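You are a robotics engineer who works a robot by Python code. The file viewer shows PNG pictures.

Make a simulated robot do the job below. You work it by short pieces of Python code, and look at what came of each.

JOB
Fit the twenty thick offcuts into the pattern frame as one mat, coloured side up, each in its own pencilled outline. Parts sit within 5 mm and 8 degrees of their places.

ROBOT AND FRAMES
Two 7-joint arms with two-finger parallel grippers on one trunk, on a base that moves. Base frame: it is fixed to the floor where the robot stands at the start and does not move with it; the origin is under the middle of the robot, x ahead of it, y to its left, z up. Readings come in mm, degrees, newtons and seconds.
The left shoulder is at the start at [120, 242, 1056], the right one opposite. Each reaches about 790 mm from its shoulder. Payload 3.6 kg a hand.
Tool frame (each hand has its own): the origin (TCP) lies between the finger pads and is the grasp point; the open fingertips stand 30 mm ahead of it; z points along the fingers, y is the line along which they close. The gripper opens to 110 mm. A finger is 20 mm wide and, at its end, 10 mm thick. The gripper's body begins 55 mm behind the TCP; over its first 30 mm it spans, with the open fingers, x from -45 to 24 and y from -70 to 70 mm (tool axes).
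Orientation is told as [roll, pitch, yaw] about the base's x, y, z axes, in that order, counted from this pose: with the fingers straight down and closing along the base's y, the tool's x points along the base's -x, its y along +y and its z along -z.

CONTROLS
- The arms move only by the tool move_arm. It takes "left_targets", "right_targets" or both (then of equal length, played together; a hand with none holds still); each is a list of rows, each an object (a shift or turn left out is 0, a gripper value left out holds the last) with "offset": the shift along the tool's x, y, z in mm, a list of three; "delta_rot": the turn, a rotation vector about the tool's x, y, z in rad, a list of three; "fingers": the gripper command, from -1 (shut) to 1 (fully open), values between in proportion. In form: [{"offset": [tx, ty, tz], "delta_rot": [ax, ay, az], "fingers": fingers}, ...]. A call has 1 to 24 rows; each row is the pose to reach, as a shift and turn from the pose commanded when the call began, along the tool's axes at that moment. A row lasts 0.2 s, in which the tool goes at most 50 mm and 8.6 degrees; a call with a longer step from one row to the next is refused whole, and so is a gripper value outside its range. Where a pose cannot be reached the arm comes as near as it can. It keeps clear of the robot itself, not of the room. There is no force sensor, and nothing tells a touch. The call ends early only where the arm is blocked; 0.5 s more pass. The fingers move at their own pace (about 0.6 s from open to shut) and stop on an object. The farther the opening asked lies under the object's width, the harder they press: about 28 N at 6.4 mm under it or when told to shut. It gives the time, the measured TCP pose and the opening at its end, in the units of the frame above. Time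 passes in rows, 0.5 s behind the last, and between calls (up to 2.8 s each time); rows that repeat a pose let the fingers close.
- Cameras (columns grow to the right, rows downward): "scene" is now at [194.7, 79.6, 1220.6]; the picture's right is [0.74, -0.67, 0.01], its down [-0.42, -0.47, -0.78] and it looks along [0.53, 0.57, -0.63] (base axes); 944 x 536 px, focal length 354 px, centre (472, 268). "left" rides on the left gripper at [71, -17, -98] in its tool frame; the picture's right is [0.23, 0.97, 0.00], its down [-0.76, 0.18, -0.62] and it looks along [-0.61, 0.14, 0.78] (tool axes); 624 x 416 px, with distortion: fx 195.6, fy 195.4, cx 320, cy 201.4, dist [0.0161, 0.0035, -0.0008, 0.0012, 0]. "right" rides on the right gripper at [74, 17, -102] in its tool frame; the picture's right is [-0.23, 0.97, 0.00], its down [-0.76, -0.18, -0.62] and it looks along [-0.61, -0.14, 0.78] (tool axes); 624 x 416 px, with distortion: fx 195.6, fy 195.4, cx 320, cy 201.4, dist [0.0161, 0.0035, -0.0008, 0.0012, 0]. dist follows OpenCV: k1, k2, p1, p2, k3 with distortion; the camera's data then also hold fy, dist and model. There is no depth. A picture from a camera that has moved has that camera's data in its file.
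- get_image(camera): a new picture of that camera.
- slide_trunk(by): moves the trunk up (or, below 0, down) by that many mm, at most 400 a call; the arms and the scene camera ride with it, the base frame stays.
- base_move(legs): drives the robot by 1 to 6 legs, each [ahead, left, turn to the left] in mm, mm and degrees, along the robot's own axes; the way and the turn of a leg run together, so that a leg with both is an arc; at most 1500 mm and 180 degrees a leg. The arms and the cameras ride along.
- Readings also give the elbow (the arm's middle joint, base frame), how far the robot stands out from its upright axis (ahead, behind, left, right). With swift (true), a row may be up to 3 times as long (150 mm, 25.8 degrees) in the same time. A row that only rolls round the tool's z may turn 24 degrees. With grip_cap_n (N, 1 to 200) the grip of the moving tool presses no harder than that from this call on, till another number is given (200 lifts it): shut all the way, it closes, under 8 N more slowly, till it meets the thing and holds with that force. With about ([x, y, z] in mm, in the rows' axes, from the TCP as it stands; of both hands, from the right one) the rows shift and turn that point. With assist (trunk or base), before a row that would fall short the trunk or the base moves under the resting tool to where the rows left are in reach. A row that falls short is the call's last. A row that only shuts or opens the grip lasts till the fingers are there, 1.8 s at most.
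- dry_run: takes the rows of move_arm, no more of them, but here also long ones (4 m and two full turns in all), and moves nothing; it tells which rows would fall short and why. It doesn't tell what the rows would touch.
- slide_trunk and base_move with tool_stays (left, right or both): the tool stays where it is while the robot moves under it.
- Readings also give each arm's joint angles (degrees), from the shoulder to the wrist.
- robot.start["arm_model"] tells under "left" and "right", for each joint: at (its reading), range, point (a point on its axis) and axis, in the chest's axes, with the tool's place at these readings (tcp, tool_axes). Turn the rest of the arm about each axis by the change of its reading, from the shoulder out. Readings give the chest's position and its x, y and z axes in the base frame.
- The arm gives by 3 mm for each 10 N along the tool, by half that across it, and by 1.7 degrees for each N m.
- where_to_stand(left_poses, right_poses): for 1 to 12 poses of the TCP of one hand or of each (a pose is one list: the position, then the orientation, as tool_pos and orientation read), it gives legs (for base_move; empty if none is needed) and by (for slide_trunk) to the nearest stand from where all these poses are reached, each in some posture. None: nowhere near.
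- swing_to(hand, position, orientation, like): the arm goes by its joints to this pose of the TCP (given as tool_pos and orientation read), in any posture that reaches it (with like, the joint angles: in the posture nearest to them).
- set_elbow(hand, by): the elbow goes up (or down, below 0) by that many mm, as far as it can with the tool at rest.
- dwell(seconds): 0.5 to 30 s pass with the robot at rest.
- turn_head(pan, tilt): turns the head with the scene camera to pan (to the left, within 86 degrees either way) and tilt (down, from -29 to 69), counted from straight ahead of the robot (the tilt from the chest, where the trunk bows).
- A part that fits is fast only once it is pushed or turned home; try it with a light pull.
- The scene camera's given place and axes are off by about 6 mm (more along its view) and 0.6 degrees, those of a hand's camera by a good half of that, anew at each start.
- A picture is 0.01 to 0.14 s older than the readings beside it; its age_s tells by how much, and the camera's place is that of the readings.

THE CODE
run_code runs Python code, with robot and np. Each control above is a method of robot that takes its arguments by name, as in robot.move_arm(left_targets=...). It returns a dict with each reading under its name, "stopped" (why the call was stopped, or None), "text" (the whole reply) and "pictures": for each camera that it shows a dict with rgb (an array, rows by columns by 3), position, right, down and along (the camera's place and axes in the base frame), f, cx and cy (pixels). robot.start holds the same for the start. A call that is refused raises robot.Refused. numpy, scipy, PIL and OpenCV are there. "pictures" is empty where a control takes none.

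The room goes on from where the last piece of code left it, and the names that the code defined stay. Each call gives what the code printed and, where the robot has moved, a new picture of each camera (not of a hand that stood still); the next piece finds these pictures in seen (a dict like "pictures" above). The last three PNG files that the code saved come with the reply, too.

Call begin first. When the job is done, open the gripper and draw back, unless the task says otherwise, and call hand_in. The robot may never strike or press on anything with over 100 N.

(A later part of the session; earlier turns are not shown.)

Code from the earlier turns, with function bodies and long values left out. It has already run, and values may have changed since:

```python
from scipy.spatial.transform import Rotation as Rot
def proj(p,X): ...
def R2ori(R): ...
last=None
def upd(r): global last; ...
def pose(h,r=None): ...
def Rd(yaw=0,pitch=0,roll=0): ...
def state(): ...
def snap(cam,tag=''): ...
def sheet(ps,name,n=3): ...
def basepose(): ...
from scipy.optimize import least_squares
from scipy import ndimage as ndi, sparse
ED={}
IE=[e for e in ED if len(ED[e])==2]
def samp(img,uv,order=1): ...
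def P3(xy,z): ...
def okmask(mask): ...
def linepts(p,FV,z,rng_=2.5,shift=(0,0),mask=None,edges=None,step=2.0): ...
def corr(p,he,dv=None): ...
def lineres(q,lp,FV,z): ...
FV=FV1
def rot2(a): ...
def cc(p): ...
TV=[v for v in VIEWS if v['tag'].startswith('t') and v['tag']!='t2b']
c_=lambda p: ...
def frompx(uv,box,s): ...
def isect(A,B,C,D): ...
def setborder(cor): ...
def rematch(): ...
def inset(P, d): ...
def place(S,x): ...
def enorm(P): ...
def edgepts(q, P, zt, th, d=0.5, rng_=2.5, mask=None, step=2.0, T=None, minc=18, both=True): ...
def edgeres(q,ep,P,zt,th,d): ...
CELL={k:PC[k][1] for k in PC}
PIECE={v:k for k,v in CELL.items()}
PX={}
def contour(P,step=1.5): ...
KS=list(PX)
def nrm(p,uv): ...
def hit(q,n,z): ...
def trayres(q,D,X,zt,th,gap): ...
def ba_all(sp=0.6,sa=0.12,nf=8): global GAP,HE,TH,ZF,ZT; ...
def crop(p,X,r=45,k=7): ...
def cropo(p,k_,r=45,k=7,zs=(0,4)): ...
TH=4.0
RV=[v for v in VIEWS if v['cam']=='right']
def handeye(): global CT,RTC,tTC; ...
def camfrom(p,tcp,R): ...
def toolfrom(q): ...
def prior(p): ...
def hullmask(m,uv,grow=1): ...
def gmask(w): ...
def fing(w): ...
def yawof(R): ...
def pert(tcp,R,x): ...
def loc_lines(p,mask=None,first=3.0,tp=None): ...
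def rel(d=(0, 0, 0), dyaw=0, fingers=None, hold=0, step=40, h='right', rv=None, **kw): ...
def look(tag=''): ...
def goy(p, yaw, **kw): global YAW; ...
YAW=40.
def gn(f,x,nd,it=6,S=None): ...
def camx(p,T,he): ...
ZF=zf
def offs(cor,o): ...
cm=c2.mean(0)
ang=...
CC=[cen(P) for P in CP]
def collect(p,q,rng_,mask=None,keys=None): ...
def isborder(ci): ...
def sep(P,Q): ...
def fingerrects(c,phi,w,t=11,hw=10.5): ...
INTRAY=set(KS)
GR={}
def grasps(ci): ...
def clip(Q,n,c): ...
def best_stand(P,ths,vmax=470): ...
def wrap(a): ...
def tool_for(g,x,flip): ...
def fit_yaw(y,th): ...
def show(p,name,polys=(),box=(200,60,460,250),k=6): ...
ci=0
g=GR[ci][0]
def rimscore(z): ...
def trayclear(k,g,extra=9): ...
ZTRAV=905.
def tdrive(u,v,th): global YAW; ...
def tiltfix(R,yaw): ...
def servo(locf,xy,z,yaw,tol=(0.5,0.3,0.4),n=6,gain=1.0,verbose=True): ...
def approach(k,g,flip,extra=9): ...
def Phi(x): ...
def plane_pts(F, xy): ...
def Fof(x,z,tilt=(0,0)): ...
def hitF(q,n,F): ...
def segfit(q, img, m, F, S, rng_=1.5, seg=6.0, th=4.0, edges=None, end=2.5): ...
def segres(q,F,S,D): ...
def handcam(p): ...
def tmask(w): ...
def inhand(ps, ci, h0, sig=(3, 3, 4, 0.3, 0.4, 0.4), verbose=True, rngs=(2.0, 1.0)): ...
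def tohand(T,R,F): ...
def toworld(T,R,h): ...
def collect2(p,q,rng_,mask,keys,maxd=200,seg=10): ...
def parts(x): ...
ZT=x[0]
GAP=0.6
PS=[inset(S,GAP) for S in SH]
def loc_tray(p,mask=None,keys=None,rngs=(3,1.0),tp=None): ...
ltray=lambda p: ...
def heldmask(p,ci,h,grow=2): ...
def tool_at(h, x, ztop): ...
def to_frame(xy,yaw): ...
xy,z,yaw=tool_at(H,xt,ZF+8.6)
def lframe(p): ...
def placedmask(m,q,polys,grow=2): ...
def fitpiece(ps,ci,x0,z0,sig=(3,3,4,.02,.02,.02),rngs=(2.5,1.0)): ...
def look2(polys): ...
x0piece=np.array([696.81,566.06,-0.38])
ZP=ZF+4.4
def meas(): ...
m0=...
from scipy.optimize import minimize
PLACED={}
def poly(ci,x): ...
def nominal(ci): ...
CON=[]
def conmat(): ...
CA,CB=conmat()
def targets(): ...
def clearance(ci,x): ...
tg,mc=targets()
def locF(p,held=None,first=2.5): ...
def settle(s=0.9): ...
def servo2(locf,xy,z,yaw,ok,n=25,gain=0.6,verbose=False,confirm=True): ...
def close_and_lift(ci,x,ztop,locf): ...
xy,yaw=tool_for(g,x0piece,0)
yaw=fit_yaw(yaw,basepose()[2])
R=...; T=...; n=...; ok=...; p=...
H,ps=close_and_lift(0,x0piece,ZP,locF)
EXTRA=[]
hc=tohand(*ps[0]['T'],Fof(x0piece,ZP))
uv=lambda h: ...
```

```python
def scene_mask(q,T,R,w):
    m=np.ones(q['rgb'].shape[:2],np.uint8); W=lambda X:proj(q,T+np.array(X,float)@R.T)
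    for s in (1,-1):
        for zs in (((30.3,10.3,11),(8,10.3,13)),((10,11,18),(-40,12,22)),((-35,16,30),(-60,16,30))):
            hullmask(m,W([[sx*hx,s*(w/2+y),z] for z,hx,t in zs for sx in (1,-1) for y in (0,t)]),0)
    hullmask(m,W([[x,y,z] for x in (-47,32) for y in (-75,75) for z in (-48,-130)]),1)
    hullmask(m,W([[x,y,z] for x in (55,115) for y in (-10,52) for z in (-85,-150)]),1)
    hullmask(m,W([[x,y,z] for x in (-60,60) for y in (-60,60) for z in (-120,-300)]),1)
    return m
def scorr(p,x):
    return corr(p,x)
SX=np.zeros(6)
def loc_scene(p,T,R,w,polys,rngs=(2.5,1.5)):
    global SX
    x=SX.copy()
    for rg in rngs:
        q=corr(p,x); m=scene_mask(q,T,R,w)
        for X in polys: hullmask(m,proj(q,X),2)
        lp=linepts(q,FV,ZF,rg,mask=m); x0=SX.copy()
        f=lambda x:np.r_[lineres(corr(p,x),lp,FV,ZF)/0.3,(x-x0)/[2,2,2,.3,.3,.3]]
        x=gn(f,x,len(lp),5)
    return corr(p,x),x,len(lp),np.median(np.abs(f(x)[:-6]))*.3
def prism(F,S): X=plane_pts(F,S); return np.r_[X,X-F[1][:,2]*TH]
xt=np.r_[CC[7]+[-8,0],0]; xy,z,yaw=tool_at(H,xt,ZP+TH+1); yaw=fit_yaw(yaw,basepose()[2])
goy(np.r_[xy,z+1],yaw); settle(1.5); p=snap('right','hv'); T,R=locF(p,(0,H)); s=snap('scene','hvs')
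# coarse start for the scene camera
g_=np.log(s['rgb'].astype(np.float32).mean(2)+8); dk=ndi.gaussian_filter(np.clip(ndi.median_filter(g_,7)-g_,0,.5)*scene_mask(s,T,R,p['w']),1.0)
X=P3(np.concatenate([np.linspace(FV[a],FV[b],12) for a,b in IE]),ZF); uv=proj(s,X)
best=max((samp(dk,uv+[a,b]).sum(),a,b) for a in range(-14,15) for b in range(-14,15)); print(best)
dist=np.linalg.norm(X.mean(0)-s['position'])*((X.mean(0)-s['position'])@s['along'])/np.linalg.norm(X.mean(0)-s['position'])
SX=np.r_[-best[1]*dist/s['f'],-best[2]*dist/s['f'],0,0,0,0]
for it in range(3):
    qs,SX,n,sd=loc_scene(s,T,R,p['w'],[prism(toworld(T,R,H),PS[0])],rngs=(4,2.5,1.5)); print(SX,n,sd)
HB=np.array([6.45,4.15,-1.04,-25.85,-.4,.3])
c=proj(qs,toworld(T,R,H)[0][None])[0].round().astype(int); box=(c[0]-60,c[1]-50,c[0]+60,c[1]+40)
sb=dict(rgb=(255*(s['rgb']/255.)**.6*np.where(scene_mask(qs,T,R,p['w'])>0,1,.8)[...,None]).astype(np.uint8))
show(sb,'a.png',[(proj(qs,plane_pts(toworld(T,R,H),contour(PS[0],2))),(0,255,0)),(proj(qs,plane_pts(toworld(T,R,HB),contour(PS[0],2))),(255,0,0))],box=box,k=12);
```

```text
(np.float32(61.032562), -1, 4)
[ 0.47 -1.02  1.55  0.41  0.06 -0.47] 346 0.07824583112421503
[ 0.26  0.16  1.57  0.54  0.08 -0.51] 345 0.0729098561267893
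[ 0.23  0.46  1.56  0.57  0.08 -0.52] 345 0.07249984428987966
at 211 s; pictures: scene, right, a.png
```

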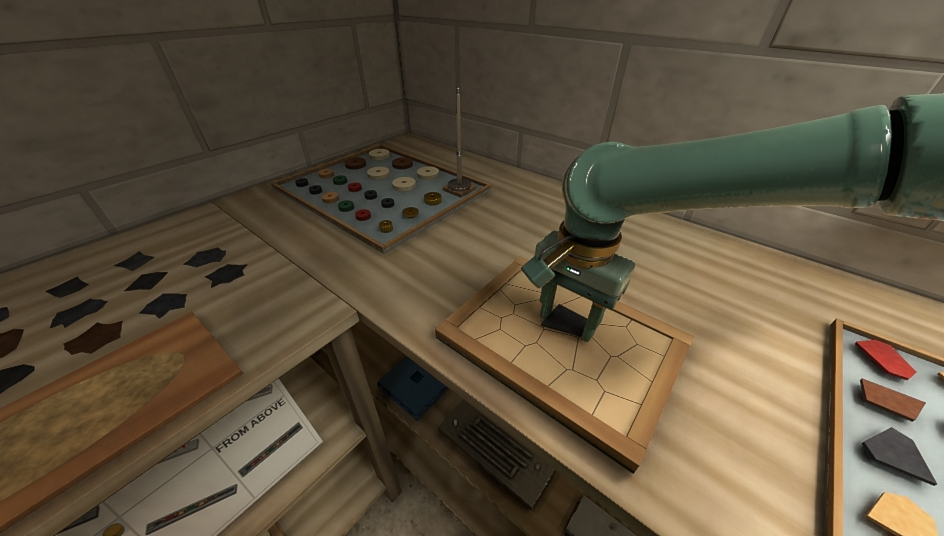

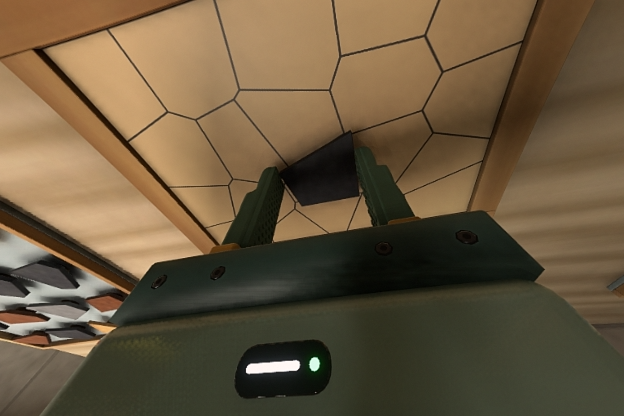

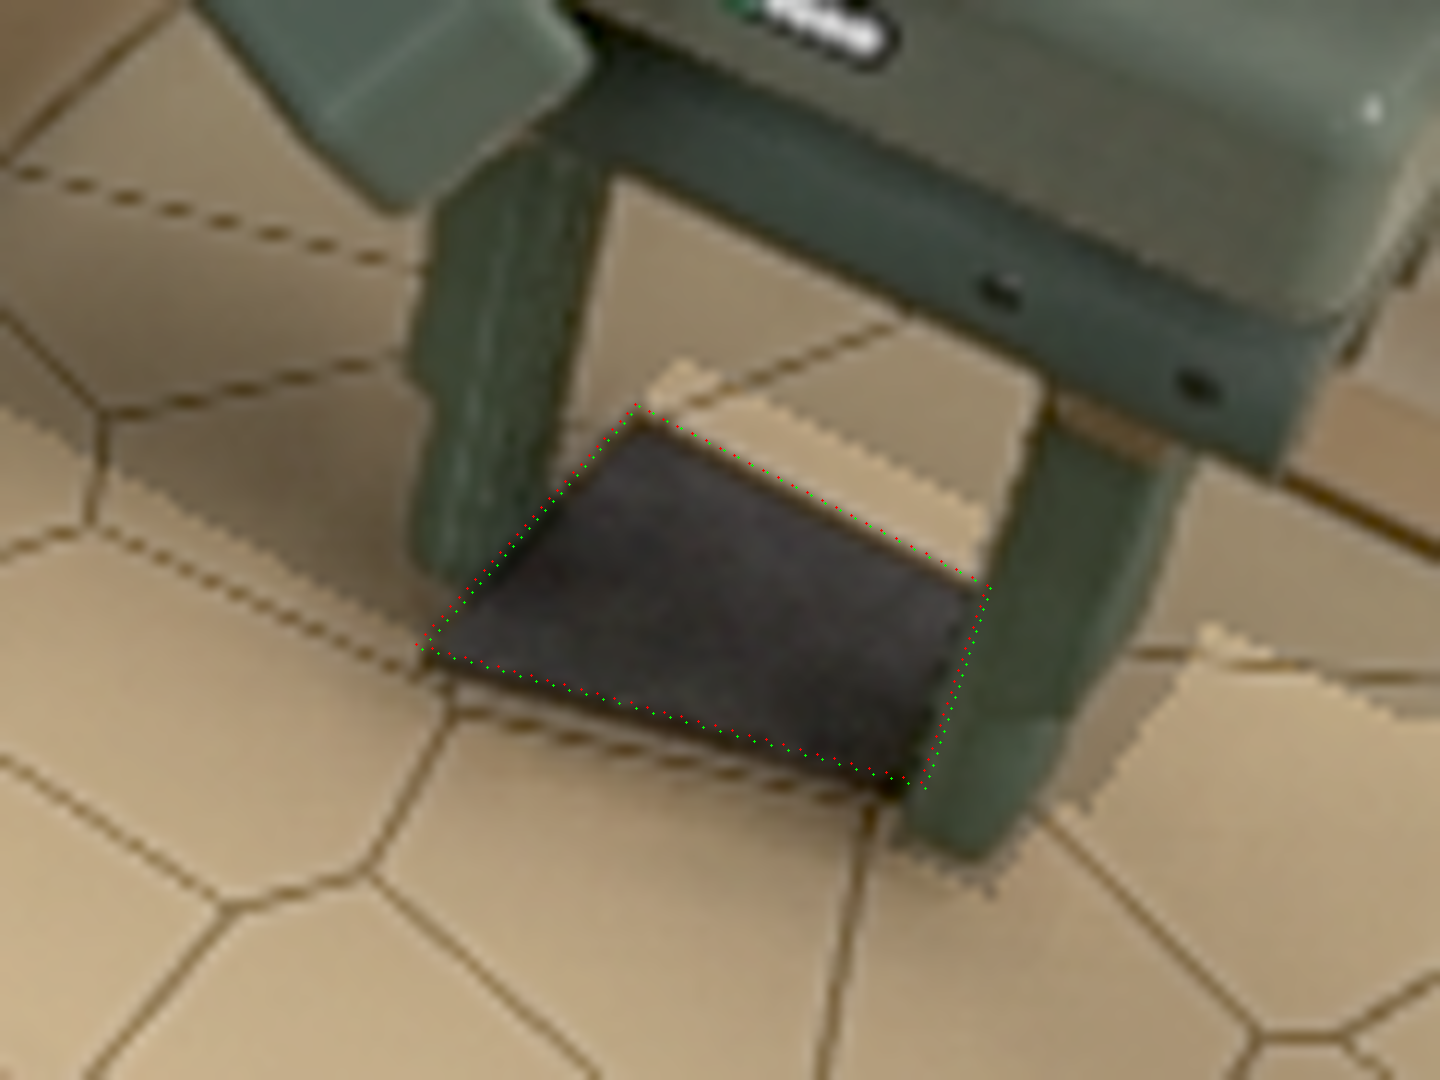

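```python
def pose2(F): return np.r_[F[0][:2],np.degrees(np.arctan2(F[1][1,0],F[1][0,0]))]
settle(); p=snap('right','hv'); T,R=locF(p,(0,H))
predA=pose2(toworld(T,R,H)); predB=pose2(toworld(T,R,HB)); print(predA,predB,toworld(T,R,H)[0][2]-ZF)
r=upd(robot.move_arm(right_targets=[dict(fingers=fing(g['w']+8))])); settle(0.5)
EXTRA=[poly(0,predA)]
def lookF(tag='after'):
    p=snap('right',tag); locF(p); return p
pa=lookF(); print('hand moved',pa['T'][0]-T); print(fitpiece([pa],0,predA,ZP))
rel((0,0,15),fingers=fing(80)); goy(np.r_[xy,z+20],yaw+90); settle(); pa3=lookF(); goy(np.r_[xy,z+20],yaw+180); settle(); pa4=lookF()
h,n,sd=fitpiece([pa,pa3,pa4],0,predA,ZP,sig=(3,3,4,3,.02,.02)); print(h,n,sd,h[3]-ZF); x0piece=h[:3]; EXTRA=[poly(0,x0piece)]
xy,yaw=tool_for(g,x0piece,0); yaw=fit_yaw(yaw,basepose()[2])
goy(np.r_[xy,ZP+30+4],yaw,fingers=fing(g['w']+9),hold=2)
pb,T,R,ok,n=servo2(locF,xy,ZP+30-3.2,yaw,lambda e,rv,T,R,i:np.hypot(*e[:2])<0.9 and abs(e[2])<0.4 and abs(rv[2])<.5,confirm=True); print(ok,n)
hb=tohand(T,R,Fof(x0piece,ZP)); print('before',hb); inhand([pb],0,hb,sig=(3,3,4,.15,.15,.15))
H,ps=close_and_lift(0,x0piece,ZP,locF); print(ps[0]['T'][0]-T)
inhand([ps[0]],0,hb,sig=(3,3,4,.15,.15,.15));inhand(ps[1:],0,hb,sig=(3,3,4,3,3,3)); EXTRA=[]
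```

```text
[698.49 564.9   -0.33] [697.85 565.34  -0.65] 12.254108249353521
hand moved [-0.03  0.14 -0.17]
(array([698.49, 565.18,  -0.72, 824.47,  -0.  ,   0.  ]), 29, np.float64(0.08232668875525333))
[698.42 565.26  -0.68 824.63   0.     0.  ] 85 0.10253060753009655 4.559030961163444
True 2
before [  5.77   3.08  -0.58 -26.7   -0.13  -0.26]
inhand [  5.82   3.06  -0.57 -26.62  -0.2   -0.22] n 28 [(0, 9, -0.01, 0.09), (1, 5, 0.06, 0.09), (2, 7, -0.44, 0.27), (3, 7, 0.45, 0.12)]
width 55.2 closed [  6.1    2.72  -0.56 -26.98  -0.18  -0.2 ]
inhand [  6.49   3.75  -0.82 -26.96  -0.26  -0.19] n 39 [(0, 17, -0.01, 0.09), (1, 6, 0.01, 0.09), (2, 14, -0.01, 0.09), (3, 2, 0.58, 0.17)]
[-0.36  0.34  0.28]
inhand [  6.4    3.8   -0.92 -26.71  -0.16  -0.22] n 19 [(0, 9, -0.01, 0.09), (1, 3, 0.02, 0.09), (2, 6, -0.4, 0.28), (3, 1, 0.59, 0.18)]
inhand [  5.96   4.16  -1.08 -26.1   -0.96   0.27] n 39 [(0, 17, 0.0, 0.09), (1, 6, 0.0, 0.09), (2, 14, 0.0, 0.09), (3, 2, 0.02, 0.15)]
at 236 s; pictures: scene, right
```

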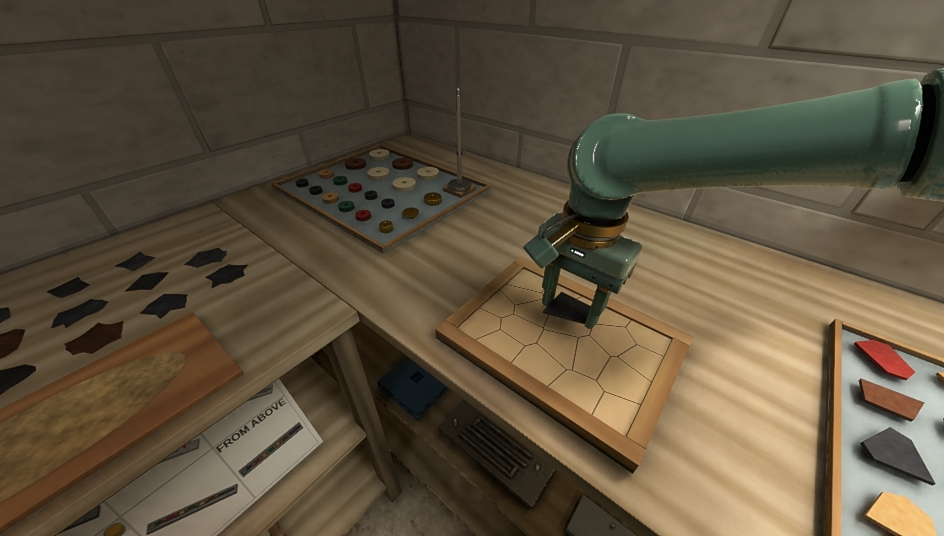

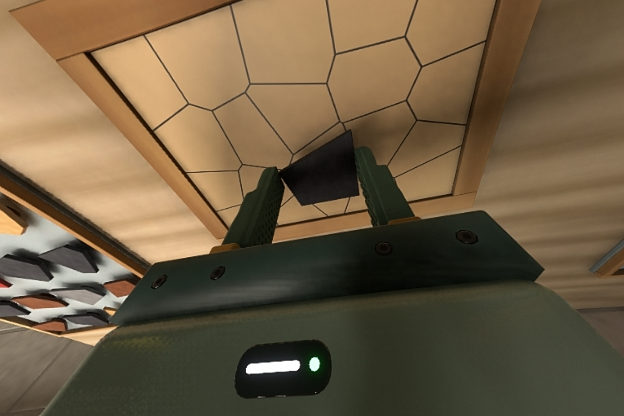

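```python
Dall=np.concatenate([p['D2'] for p in TV]); X=np.array([PX[k_] for k_ in KS])
# linear solve: per-side border offset, common inset and piece poses
rall=np.concatenate([trayres(camfrom(p,*p['T']),p['D2'],X,ZT,0,0) for p in TV])
Y=np.concatenate([hit(camfrom(p,*p['T']),p['D2'][:,2:5],ZT) for p in TV]); A=np.zeros((len(Dall),65))
for r_,D in enumerate(Dall):
    ki=int(D[0]); x=X[ki]; z_=(Y[r_]-x[:2])@rot2(x[2]); nn=D[7:9]; A[r_,3*ki:3*ki+3]=[nn[0],nn[1],np.radians(1)*(-z_[1]*nn[0]+z_[0]*nn[1])]
    c=CELL[KS[ki]]; lim_=D[9]+(CC[c]-cm)@nn; nf=nn@rot2(ang)
    side=[s for s,(v,L_) in enumerate((([1,0],90),([0,-1],125),([-1,0],90),([0,1],125))) if nf@v>.9999 and abs(lim_-L_)<1.5]
    A[r_,60+side[0] if side else 64]=1
s_=least_squares(lambda y:(A@y-rall)*Dall[:,5],np.zeros(65),loss='soft_l1'); print('far,right,near,left,inner',s_.x[60:],A[:,60:].sum(0))
def dev(ci,x,xt):
    return np.abs(poly(ci,x)-poly(ci,xt)).max(), np.linalg.norm(poly(ci,x)-poly(ci,xt),axis=1).max()
def put(ci,H,xt=None,hover=1.0,tol=0.4,n=40,release=True):
    if xt is None: tg,mc=targets(); xt=tg[ci]
    xy,z,yaw=tool_at(H,xt,ZP+TH+hover); z=max(z,ZP+30+hover)
    yaw=to_frame(xy,yaw); goy(np.r_[xy,z+10],yaw); settle(); p=snap('right','hov'); T,R=locF(p,(ci,H),first=3.5); print('loc',p['info'])
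    h2=inhand([p],ci,H,sig=(3,3,4,.05,.05,.05))
    if np.abs(h2-H)[:3].max()>0.9: raise RuntimeError('piece moved in hand')
    return put2(ci,H,xt,xy,z,yaw,tol,n,release)
def put2(ci,H,xt,xy,z,yaw,tol=0.4,n=40,release=True):
    lf=lambda p:locF(p,(ci,H),first=2.5); c0=min(list(clearance(ci,xt).values())+[1.0]); print('target',xt-nominal(ci),clearance(ci,xt))
    servo2(lf,xy,z+2,yaw,lambda e,rv,T,R,i:np.linalg.norm(e)<1.3,n=3,confirm=False)
    def ok(e,rv,T,R,i):
        x=pose2(toworld(T,R,H)); t=tol+0.008*i; c=min(list(clearance(ci,x).values())+[9])
        return -1.0<e[2]<0.7 and dev(ci,x,xt)[1]<t+0.1 and c>c0-t+0.1 and np.abs(rv[:2]).max()<0.7
    p,T,R,good,it=servo2(lf,xy,z,yaw,ok,n=n)
    pred=pose2(toworld(T,R,H)); print('lined up',good,it,'err',pred-xt,'z',T[2]-z,clearance(ci,pred),p['info'])
    if not good: raise RuntimeError('not lined up')
    if not release: return p,pred
    w=last['right_gripper_width']; upd(robot.move_arm(right_targets=[dict(fingers=fing(w+9))])); settle(0.5)
    PLACED[ci]=pred; pa=lookF(); print('hand moved',pa['T'][0]-T)
    return p,pa,pred,yaw
def survey(yaw,turns=(100,)):
    T,_=pose('right'); rel((0,0,18),fingers=fing(100)); out=[]
    for t in turns:
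        y=yaw+t if yaw+t<basepose()[2]+240 else yaw-t
        goy(T+[0,0,18],y); settle(); out.append(lookF('survey'))
    return out
def overlay(p,cis,box=(170,40,480,250),k=3,gam=.7):
    q=camfrom(p,*p['T'])
    return show(dict(rgb=(255*(p['rgb']/255.)**gam).astype(np.uint8)),None,[(proj(q,P3(contour(poly(c,PLACED[c]),3),ZP)),(0,255,0)) for c in cis],box=box,k=k)
ZP=ZF+4.45
p,pa,pred,yaw=put(0,H); sv=survey(yaw,(90,))
for a in [pa]+sv: print(fitpiece([a],0,pred,ZP))
print(fitpiece([pa]+sv,0,pred,ZP,sig=(3,3,4,3,3,3)))
sheet([overlay(a,[0],box=(240,95,400,215),k=6) for a in [p,pa]+sv],'a.png',2)
```

```text
far,right,near,left,inner [-0.08 -0.35 -0.17 -0.05 -0.05] [ 118.  116.  146.   94. 1727.]
loc (array([-0.36, -0.34, -0.4 ,  0.01,  0.01, -0.  ]), 407, np.float64(0.068157946125967))
inhand [  6.54   3.69  -0.81 -26.96  -0.27  -0.18] n 20 [(0, 9, -0.01, 0.09), (1, 3, 0.02, 0.1), (2, 7, -0.02, 0.1), (3, 1, -0.21, 0.3)]
target [-0.45 -0.37 -0.01] {'rim': 0.96}
lined up True 1 err [0.02 0.1  0.19] z -0.09937625600719002 {'rim': 0.79} (array([-0.55, -0.45,  0.94,  0.02,  0.03,  0.06]), 377, np.float64(0.06657966210334677))
hand moved [-0.28  0.24 -0.23]
(array([748.02, 659.65,   0.04, 824.52,   0.  ,   0.  ]), 14, np.float64(0.0168513897189285))
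(array([747.71, 660.79,   0.11, 824.52,   0.  ,  -0.  ]), 17, np.float64(0.04389382039960862))
(array([747.42, 660.83,  -0.95, 825.58,  -2.02,  -3.41]), 45, np.float64(0.09814217177170108))
at 252 s; pictures: scene, right, left, a.png
```

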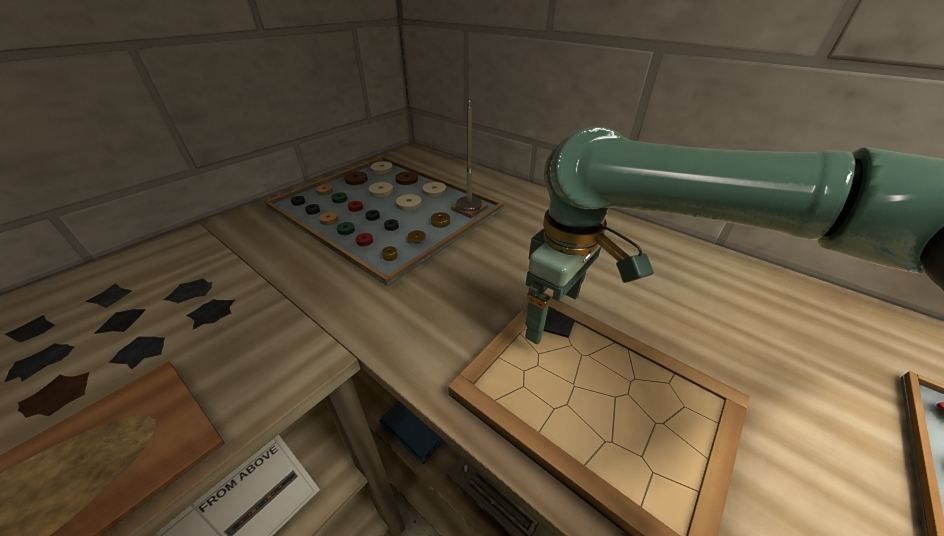

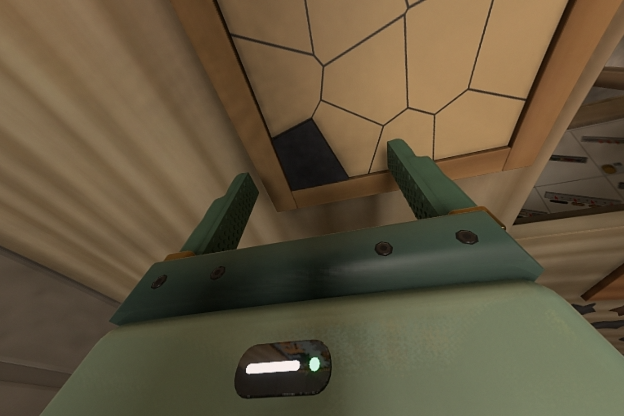

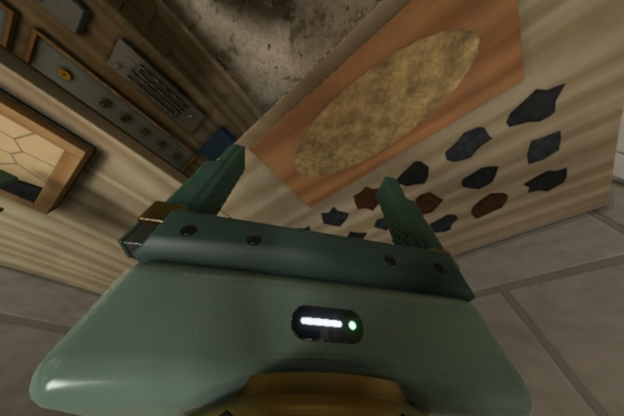

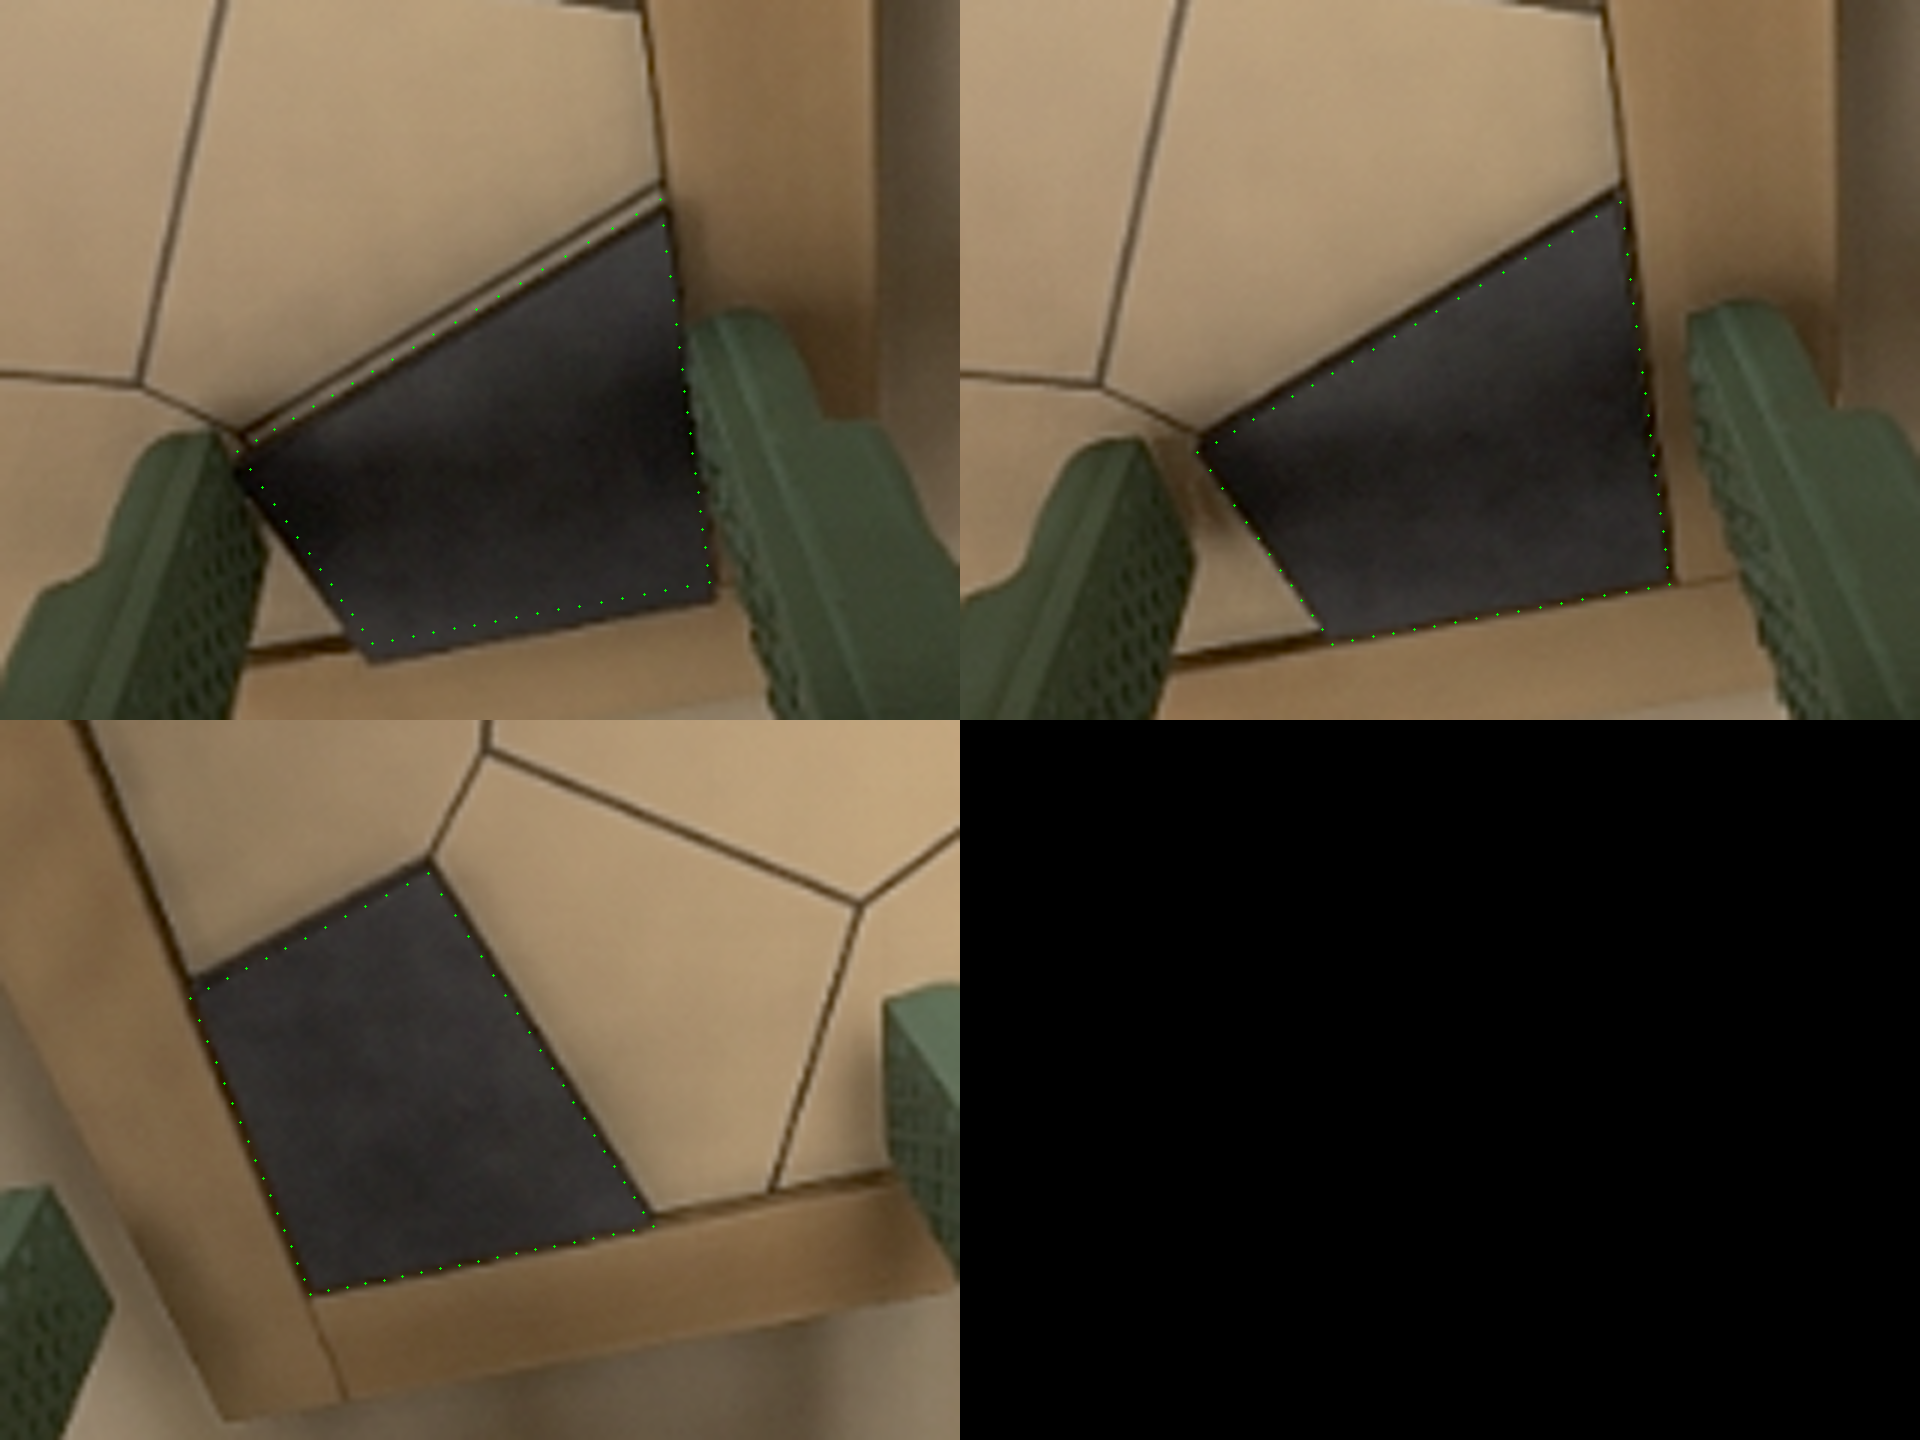

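```python
PLACED[0]=pred+np.r_[-.14,.12,0]
PRED={0:PLACED[0].copy()}; LOG={0:(p,pa,sv)}
def choose(ci):
    k=PIECE[ci]; best=None
    for g in GR[ci]:
        for extra in (9,7,5.5):
            c,rim=trayclear(k,g,extra)
            if c>=2 and rim>=1.0:
                sc_=g['score']-(9-extra)*0.4
                if best is None or sc_>best[0]: best=(sc_,g,extra)
                break
    return best
def nvis(ci,g,flip):
    xy,yaw=tool_for(g,nominal(ci),flip); q=camfrom(RV[0],np.r_[xy,ZP+36],Rd(yaw)); m=okmask(gmask(g['w']))
    m=placedmask(m,q,[poly(c,x) for c,x in PLACED.items()]+[poly(ci,nominal(ci))],3)
    X=P3(np.concatenate([np.linspace(FV[a],FV[b],int(np.linalg.norm(FV[a]-FV[b])/2)+2) for a,b in IE]),ZF); X=X[(X-q['position'])@q['along']>30]
    w=1/(1+(np.linalg.norm(X[:,:2]-xy,axis=1)/80)**2)
    return float((w*(samp(m,proj(q,X),0)>0)).sum())
def pick(ci,flip=None,g=None,extra=None,depth=3.0):
    k=PIECE[ci]
    if g is None: _,g,extra=choose(ci)
    nv=[nvis(ci,g,f) for f in (0,1)]
    if flip is None: flip=int(np.argmax(nv))
    print('pick',ci,k,g['kind'],'w %.1f t %.0f extra %.1f'%(g['w'],g['t'],extra),'clear',np.round(trayclear(k,g,extra),1),'vis',np.round(nv),'place yaw %.0f'%(tool_for(g,nominal(ci),flip)[1]%360))
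    xy,yaw=approach(k,g,flip,extra)
    servo2(ltray,xy,ZT+30+3,yaw,lambda e,rv,T,R,i:np.hypot(*e[:2])<1.2 and abs(e[2])<1.2,n=4,confirm=False)
    pb,T,R,ok,n=servo2(ltray,xy,ZT+30-depth,yaw,lambda e,rv,T,R,i:np.hypot(*e[:2])<1.0 and abs(e[2])<0.45 and abs(rv[2])<.5,n=12,confirm=True)
    hb=tohand(T,R,Fof(PX[k],ZT)); print('ready',ok,n,hb,len(pb['D2']))
    if not ok: raise RuntimeError('not lined up for the pick')
    def lc(p):
        T2,x,n,sd=loc_tray(p,keys=INTRAY-{k},mask=heldmask(p,ci,hb)) if len(INTRAY)>1 else (None,None,0,0)
        return T2 if n>=25 else (T,R)
    H,ps=close_and_lift(ci,PX[k],ZT,lc); INTRAY.discard(k)
    if abs(last['right_gripper_width']-g['w'])>3: raise RuntimeError('odd width')
    return H,(pb,)+ps
def heldview(p,ci,H,k=4):
    return show(dict(rgb=(255*(p['rgb']/255.)**.7).astype(np.uint8)),None,[(proj(handcam(p),plane_pts(Fof(H[:3],H[3],H[4:]),contour(PS[ci],3))),(0,255,0))],box=(240,95,400,215),k=k)
def cycle(ci,**kw):
    global H,ps,yaw
    H,ps=pick(ci,**kw); return finish(ci)
def finish(ci,**kw):
    global yaw
    p,pa,pred,yaw=put(ci,H,**kw); PLACED[ci]=pred+np.r_[(pa['T'][0]-p['T'][0])[:2]/2,0]; PRED[ci]=PLACED[ci].copy(); LOG[ci]=(p,pa,[])
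    sv=survey(yaw,(120,)); LOG[ci]=(p,pa,sv)
    return [heldview(ps[2],ci,H),overlay(pa,PLACED,box=(240,95,400,215),k=4),overlay(sv[0],PLACED,box=(240,85,400,205),k=4)]
for c in range(20):
    b=choose(c); print(c,None if b is None else (b[1]['kind'],round(b[1]['score'],1),b[1]['phi'].round(),b[2]),end='; ')
print()
sheet(cycle(1),'a.png',3)
```

```text
0 ('vert', np.float64(3.1), np.float64(90.0), 5.5); 1 ('vert', np.float64(4.7), np.float64(-113.0), 9); 2 ('vert', np.float64(6.2), np.float64(-59.0), 9); 3 ('vert', np.float64(6.0), np.float64(121.0), 9); 4 ('vert', np.float64(6.3), np.float64(-90.0), 9); 5 ('vert', np.float64(5.9), np.float64(19.0), 9); 6 ('vert', np.float64(6.2), np.float64(-174.0), 9); 7 ('vert', np.float64(3.3), np.float64(105.0), 9); 8 ('vert', np.float64(4.7), np.float64(158.0), 9); 9 ('vert', np.float64(1.8), np.float64(169.0), 9); 10 ('vert', np.float64(6.1), np.float64(90.0), 9); 11 ('vert', np.float64(5.3), np.float64(-80.0), 9); 12 ('vert', np.float64(5.2), np.float64(-71.0), 9); 13 ('vert', np.float64(5.0), np.float64(-22.0), 9); 14 ('vert', np.float64(5.0), np.float64(-11.0), 9); 15 ('vert', np.float64(3.5), np.float64(90.0), 5.5); 16 ('vert', np.float64(5.0), np.float64(67.0), 5.5); 17 ('vert', np.float64(4.0), np.float64(-100.0), 7); 18 ('vert', np.float64(2.6), np.float64(-180.0), 9); 19 ('edge2', np.float64(3.8), np.float64(-90.0), 9); 
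pick 1 E3 vert w 56.2 t 6 extra 9.0 clear [27.  2.] vis [119. 182.] place yaw 337
ready True 3 [ -2.62  -6.6   23.81 -27.11  -0.1   -0.07] 71
width 55.5 closed [ -2.45  -7.26  23.29 -27.59  -0.02  -0.23]
inhand [ -2.1   -6.18  23.52 -27.41  -0.09  -0.36] n 38 [(0, 2, 0.08, 0.23), (1, 4, 0.03, 0.09), (3, 6, 0.3, 0.12), (4, 18, 0.02, 0.1), (5, 8, 0.03, 0.09)]
loc (array([-1.09,  0.03,  0.89,  0.09,  0.02,  0.05]), 388, np.float64(0.06443143240303213))
inhand [ -1.91  -6.31  23.43 -27.4   -0.1   -0.36] n 19 [(0, 1, -0.21, 0.15), (1, 2, 0.0, 0.14), (3, 3, 0.15, 0.1), (4, 9, 0.0, 0.12), (5, 4, 0.11, 0.13)]
target [-0.17 -0.03  0.03] {'rim': 0.76, 0: 1.13}
lined up True 1 err [ 0.03  0.03 -0.16] z 0.693022412602204 {'rim': 0.67, 0: 1.08} (array([-0.85, -0.05,  0.23,  0.03, -0.05,  0.07]), 376, np.float64(0.06065391473293253))
hand moved [0.04 0.23 0.1 ]
at 296 s; pictures: scene, right, left, a.png
```

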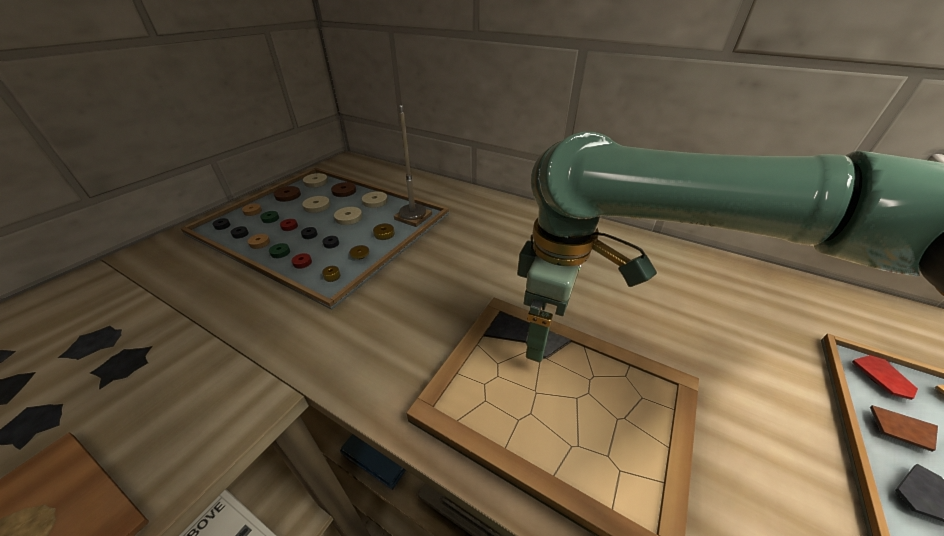

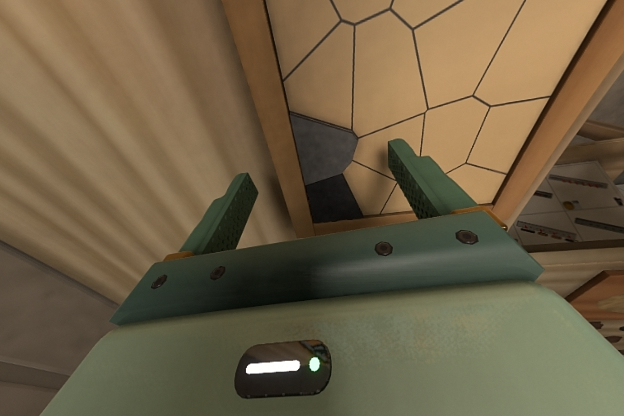

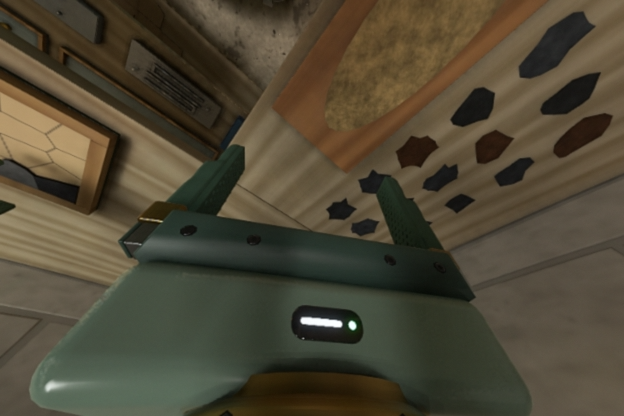

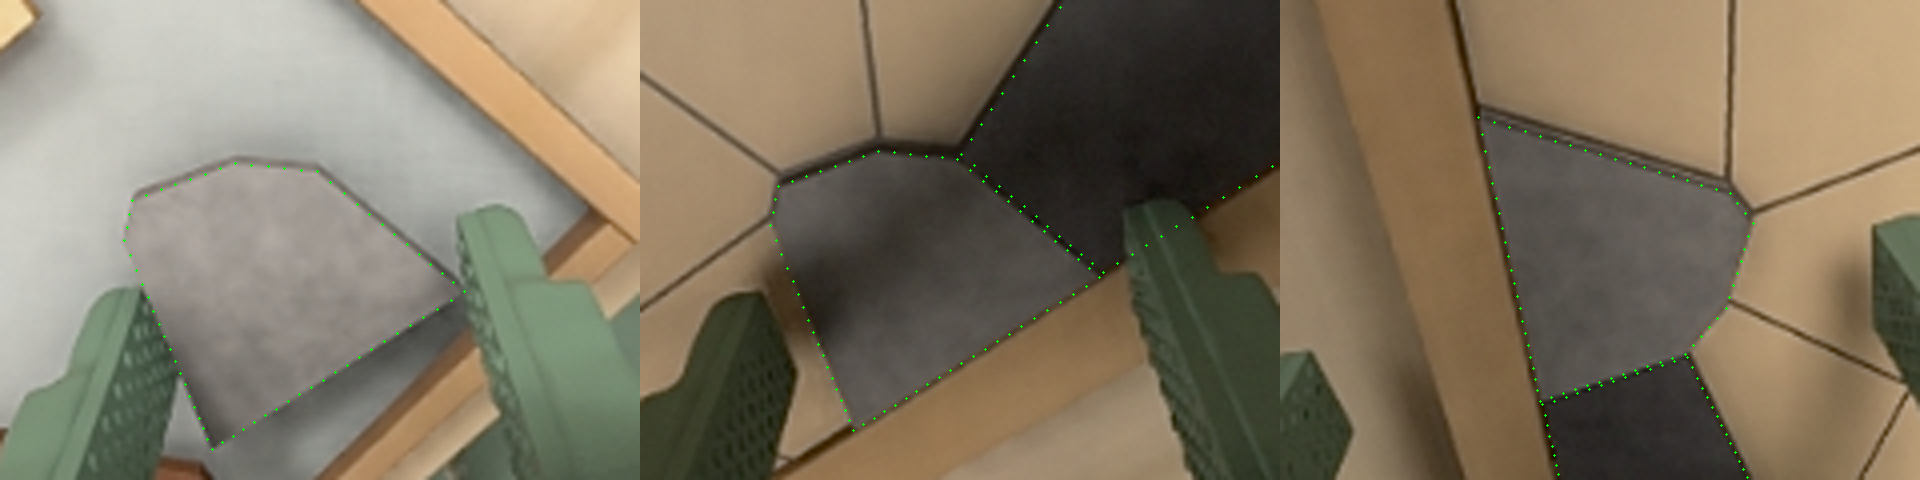

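```python
sheet(cycle(5),'a.png',3)
```

```text
pick 5 A3 vert w 41.3 t 2 extra 9.0 clear [24.2  3. ] vis [ 69. 111.] place yaw 109
OFF [-1.05 -0.91 21.53] 0.4 ['right hand out of reach, approached as far as the arm can: row 2 (row 2: joint 6, 7 at its end (1 is at the shoulder); short by 22.0 mm and 0.0 degrees)', "right joints allow a turn about the tool's z of: [360.0, 0.0]"]
Traceback (most recent call last):
  File "code46", line 26, in pick
    xy,yaw=approach(k,g,flip,extra)
           ~~~~~~~~^^^^^^^^^^^^^^^^
  File "code34", line 24, in approach
    goy(np.r_[xy,ZTRAV],yaw,fingers=fing(g['w']+extra)); goy(np.r_[xy,ZT+30+10],yaw,hold=1)
                                                         ~~~^^^^^^^^^^^^^^^^^^^^^^^^^^^^^^^
  File "code27", line 9, in goy
    YAW=y0+(yaw-y0)*i/n; r=go('right',p0+(p-p0)*i/n,Rd(YAW),**kw)
                           ~~^^^^^^^^^^^^^^^^^^^^^^^^^^^^^^^^^^^^
  File "code14", line 13, in go
    if check: raise RuntimeError('pose not reached')
              ^^^^^^^^^^^^^^^^^^^^^^^^^^^^^^^^^^^^^^
RuntimeError: pose not reached
at 308 s; pictures: scene, right, left
```

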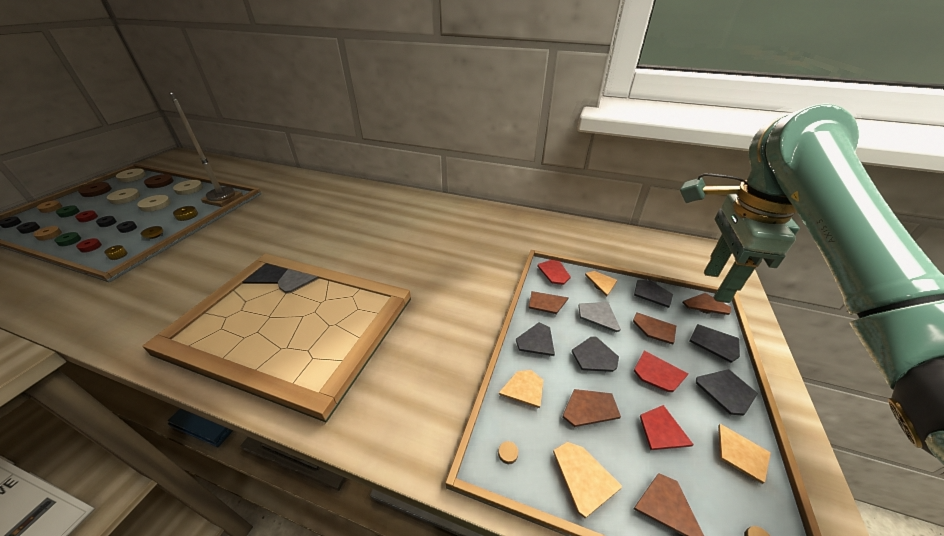

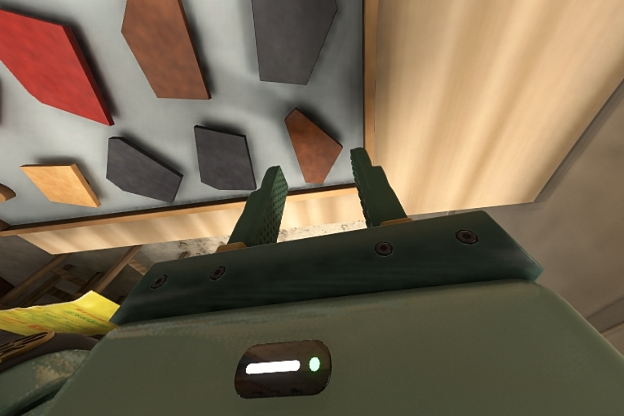

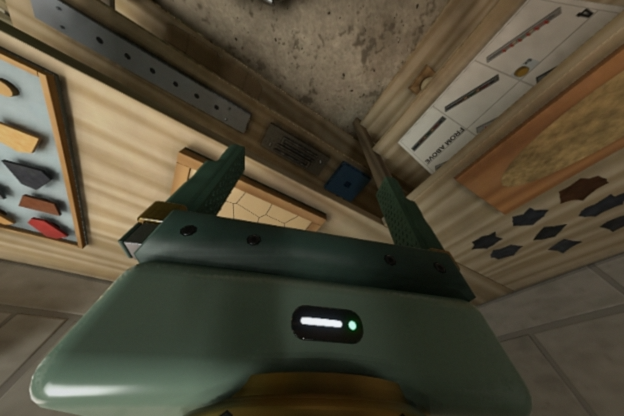

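```python
state()
def arm_geo(P,u,v,th):
    sh=np.array([u,v])+rot2(th)@[125,-253]; dd=np.array(P[:2])-sh; return np.linalg.norm(dd), np.degrees(np.arctan2(dd[1],dd[0]))-th
def yawc(P,u,v,th):
    r_,az=arm_geo(P,u,v,th); return th+83+az-0.22*(r_-460)
def best_stand(P,yaw,ths,vmax=470):
    b=basepose(); best=None
    for th in ths:
        for u in (100,160,220):
            for v in range(100,vmax+1,40):
                r_,az=arm_geo(P,u,v,th); j7=abs(wrap(yawc(P,u,v,th)-yaw))
                cost=((r_-455)/35)**2+((az-12)/20)**2+(np.hypot(u-b[0],v-b[1])/400)**2+((th-b[2])/50)**2+(max(0,j7-135)/8)**2+(max(0,r_-530)/5)**2
                if best is None or cost<best[0]: best=(cost,u,v,th,r_,az,j7)
    return best[1:]
def fit_yaw2(y,P):
    c=yawc(P,*basepose()); return c+wrap(y-c)
def approach(k,g,flip,extra=9):
    xy,yaw=tool_for(g,PX[k],flip); p_,_=pose('right')
    if p_[2]<ZTRAV-5: rel((0,0,ZTRAV-p_[2]))
    st=best_stand(xy,yaw,(0,10,20,30)); print('stand',np.round(st)); tdrive(*st[:3]); yaw=fit_yaw2(yaw,xy)
    goy(np.r_[xy,ZTRAV],yaw,fingers=fing(g['w']+extra)); goy(np.r_[xy,ZT+30+10],yaw,hold=1); print(last['right_joint angles'])
    return xy,yaw
def to_frame(xy,yaw):
    p_,_=pose('right')
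    if p_[2]<ZTRAV-5: rel((0,0,ZTRAV-p_[2]))
    st=best_stand(xy,yaw,(10,20,30,40,50)); print('stand',np.round(st)); tdrive(*st[:3]); yaw=fit_yaw2(yaw,xy)
    goy(np.r_[xy,ZTRAV],yaw); print(last['right_joint angles']); return yaw
def survey(yaw,turns=(100,)):
    T,_=pose('right'); rel((0,0,18),fingers=fing(100)); out=[]; c=yawc(T,*basepose())
    for t in turns:
        y=yaw+t if yaw<c else yaw-t
        goy(T+[0,0,18],y); settle(); out.append(lookF('survey'))
    return out
rel((0,0,25)); print(YAW)
goy([850,-40,ZTRAV],100)
g_=choose(5)[1]
for f in (0,1):
    xy_,y_=tool_for(g_,PX['A3'],f); xp,yp=tool_for(g_,nominal(5),f); print(f,y_%360,np.round(best_stand(xy_,y_,(0,10,20,30))),yp%360,np.round(best_stand(xp,yp,(10,20,30,40,50))))
```

```text
left [ 397.6   576.58 1021.4 ] [-0.1  0.  19.3] 109.8 [41.6, 132.0, -13.1, 131.4, 157.9, -93.4, 50.5] elbow [ 106.11  571.69 1253.2 ]
right [938.98 -43.66 879.9 ] [ -0.2  -0.2 -84.9] 50.0 [79.0, 33.0, -27.9, 66.8, 118.4, -162.3, -173.5] elbow [ 697.83 -153.68  953.4 ]
base [213.43 100.49] 19.4 chest [ 309.12  134.73 1059.8 ] trunk [-175.0, 588.0] t 307.6
275.36446907679067
0 95.36446907679067 [220. 100.  30. 485. -28.  16.] 289.3911771092262 [220. 340.  50. 434.  11. 140.]
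1 275.36446907679067 [220. 220.  20. 520. -27. 147.] 109.39117710922616 [220. 300.  50. 469.  13.  35.]
at 314 s; pictures: scene, right
```

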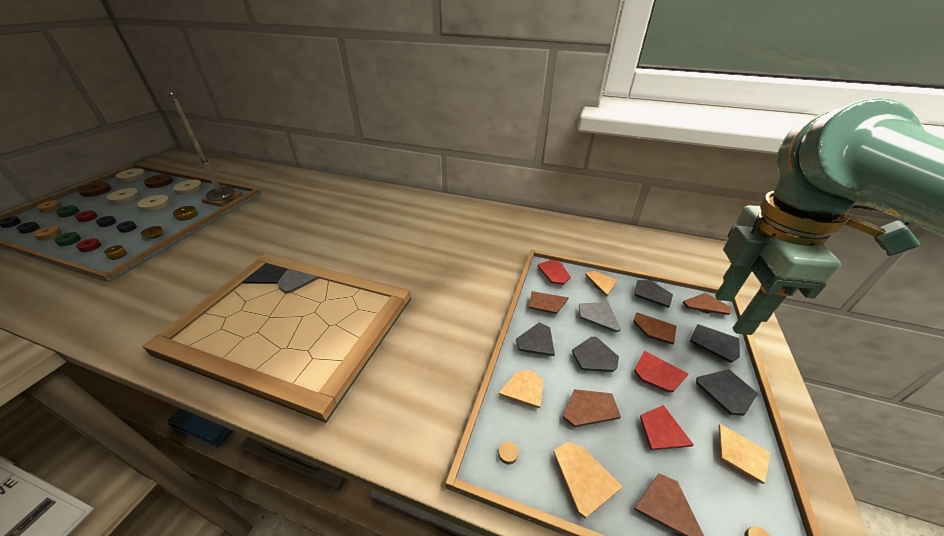

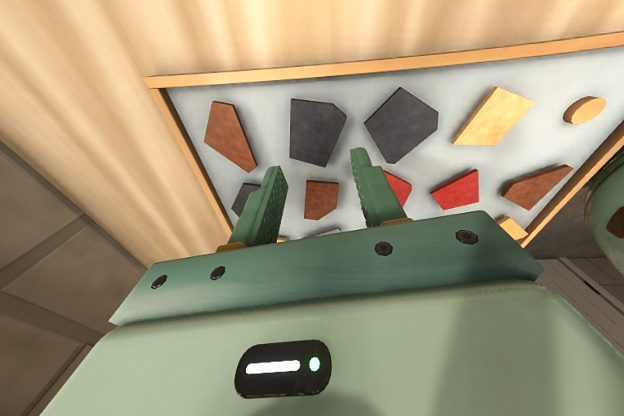

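```python
sheet(cycle(5,flip=1),'a.png',3)
```

```text
pick 5 A3 vert w 41.3 t 2 extra 9.0 clear [24.2  3. ] vis [ 69. 111.] place yaw 109
stand [220. 220.  20. 520. -27. 147.]
[115.1, 59.6, -105.9, 68.5, 128.1, -100.7, 142.9]
ready True 3 [  -0.23   -5.81 -109.52  -27.1    -0.22    0.09] 87
width 40.6 closed [  -0.17   -6.18 -109.55  -27.29   -0.11    0.14]
inhand [  -0.42   -4.98 -109.36  -27.27   -0.14    0.05] n 35 [(0, 10, -0.04, 0.09), (1, 12, -0.09, 0.13), (2, 2, 0.1, 0.1), (3, 8, -0.04, 0.09), (4, 3, 0.14, 0.09)]
stand [160. 420.  40. 449.  10.  26.]
[104.5, 35.6, -80.1, 93.5, 131.7, -122.5, 30.7]
loc (array([-0.16, -0.41,  0.16,  0.11, -0.03, -0.02]), 163, np.float64(0.06019471476942545))
inhand [  -0.49   -4.84 -109.4   -27.26   -0.14    0.04] n 17 [(0, 5, 0.02, 0.18), (1, 6, 0.05, 0.11), (3, 4, 0.11, 0.17), (4, 2, 0.26, 0.13)]
target [-0.29 -0.42  0.03] {'rim': 1.01, 0: 0.93, 1: 0.94}
lined up True 1 err [-0.16  0.11  0.07] z 0.6126476179812244 {'rim': 0.89, 0: 1.08, 1: 1.12} (array([ 0.15, -0.15, -0.12,  0.05, -0.01, -0.07]), 154, np.float64(0.05564354619324331))
hand moved [-0.14  0.13 -0.16]
at 357 s; pictures: scene, right, left, a.png
```

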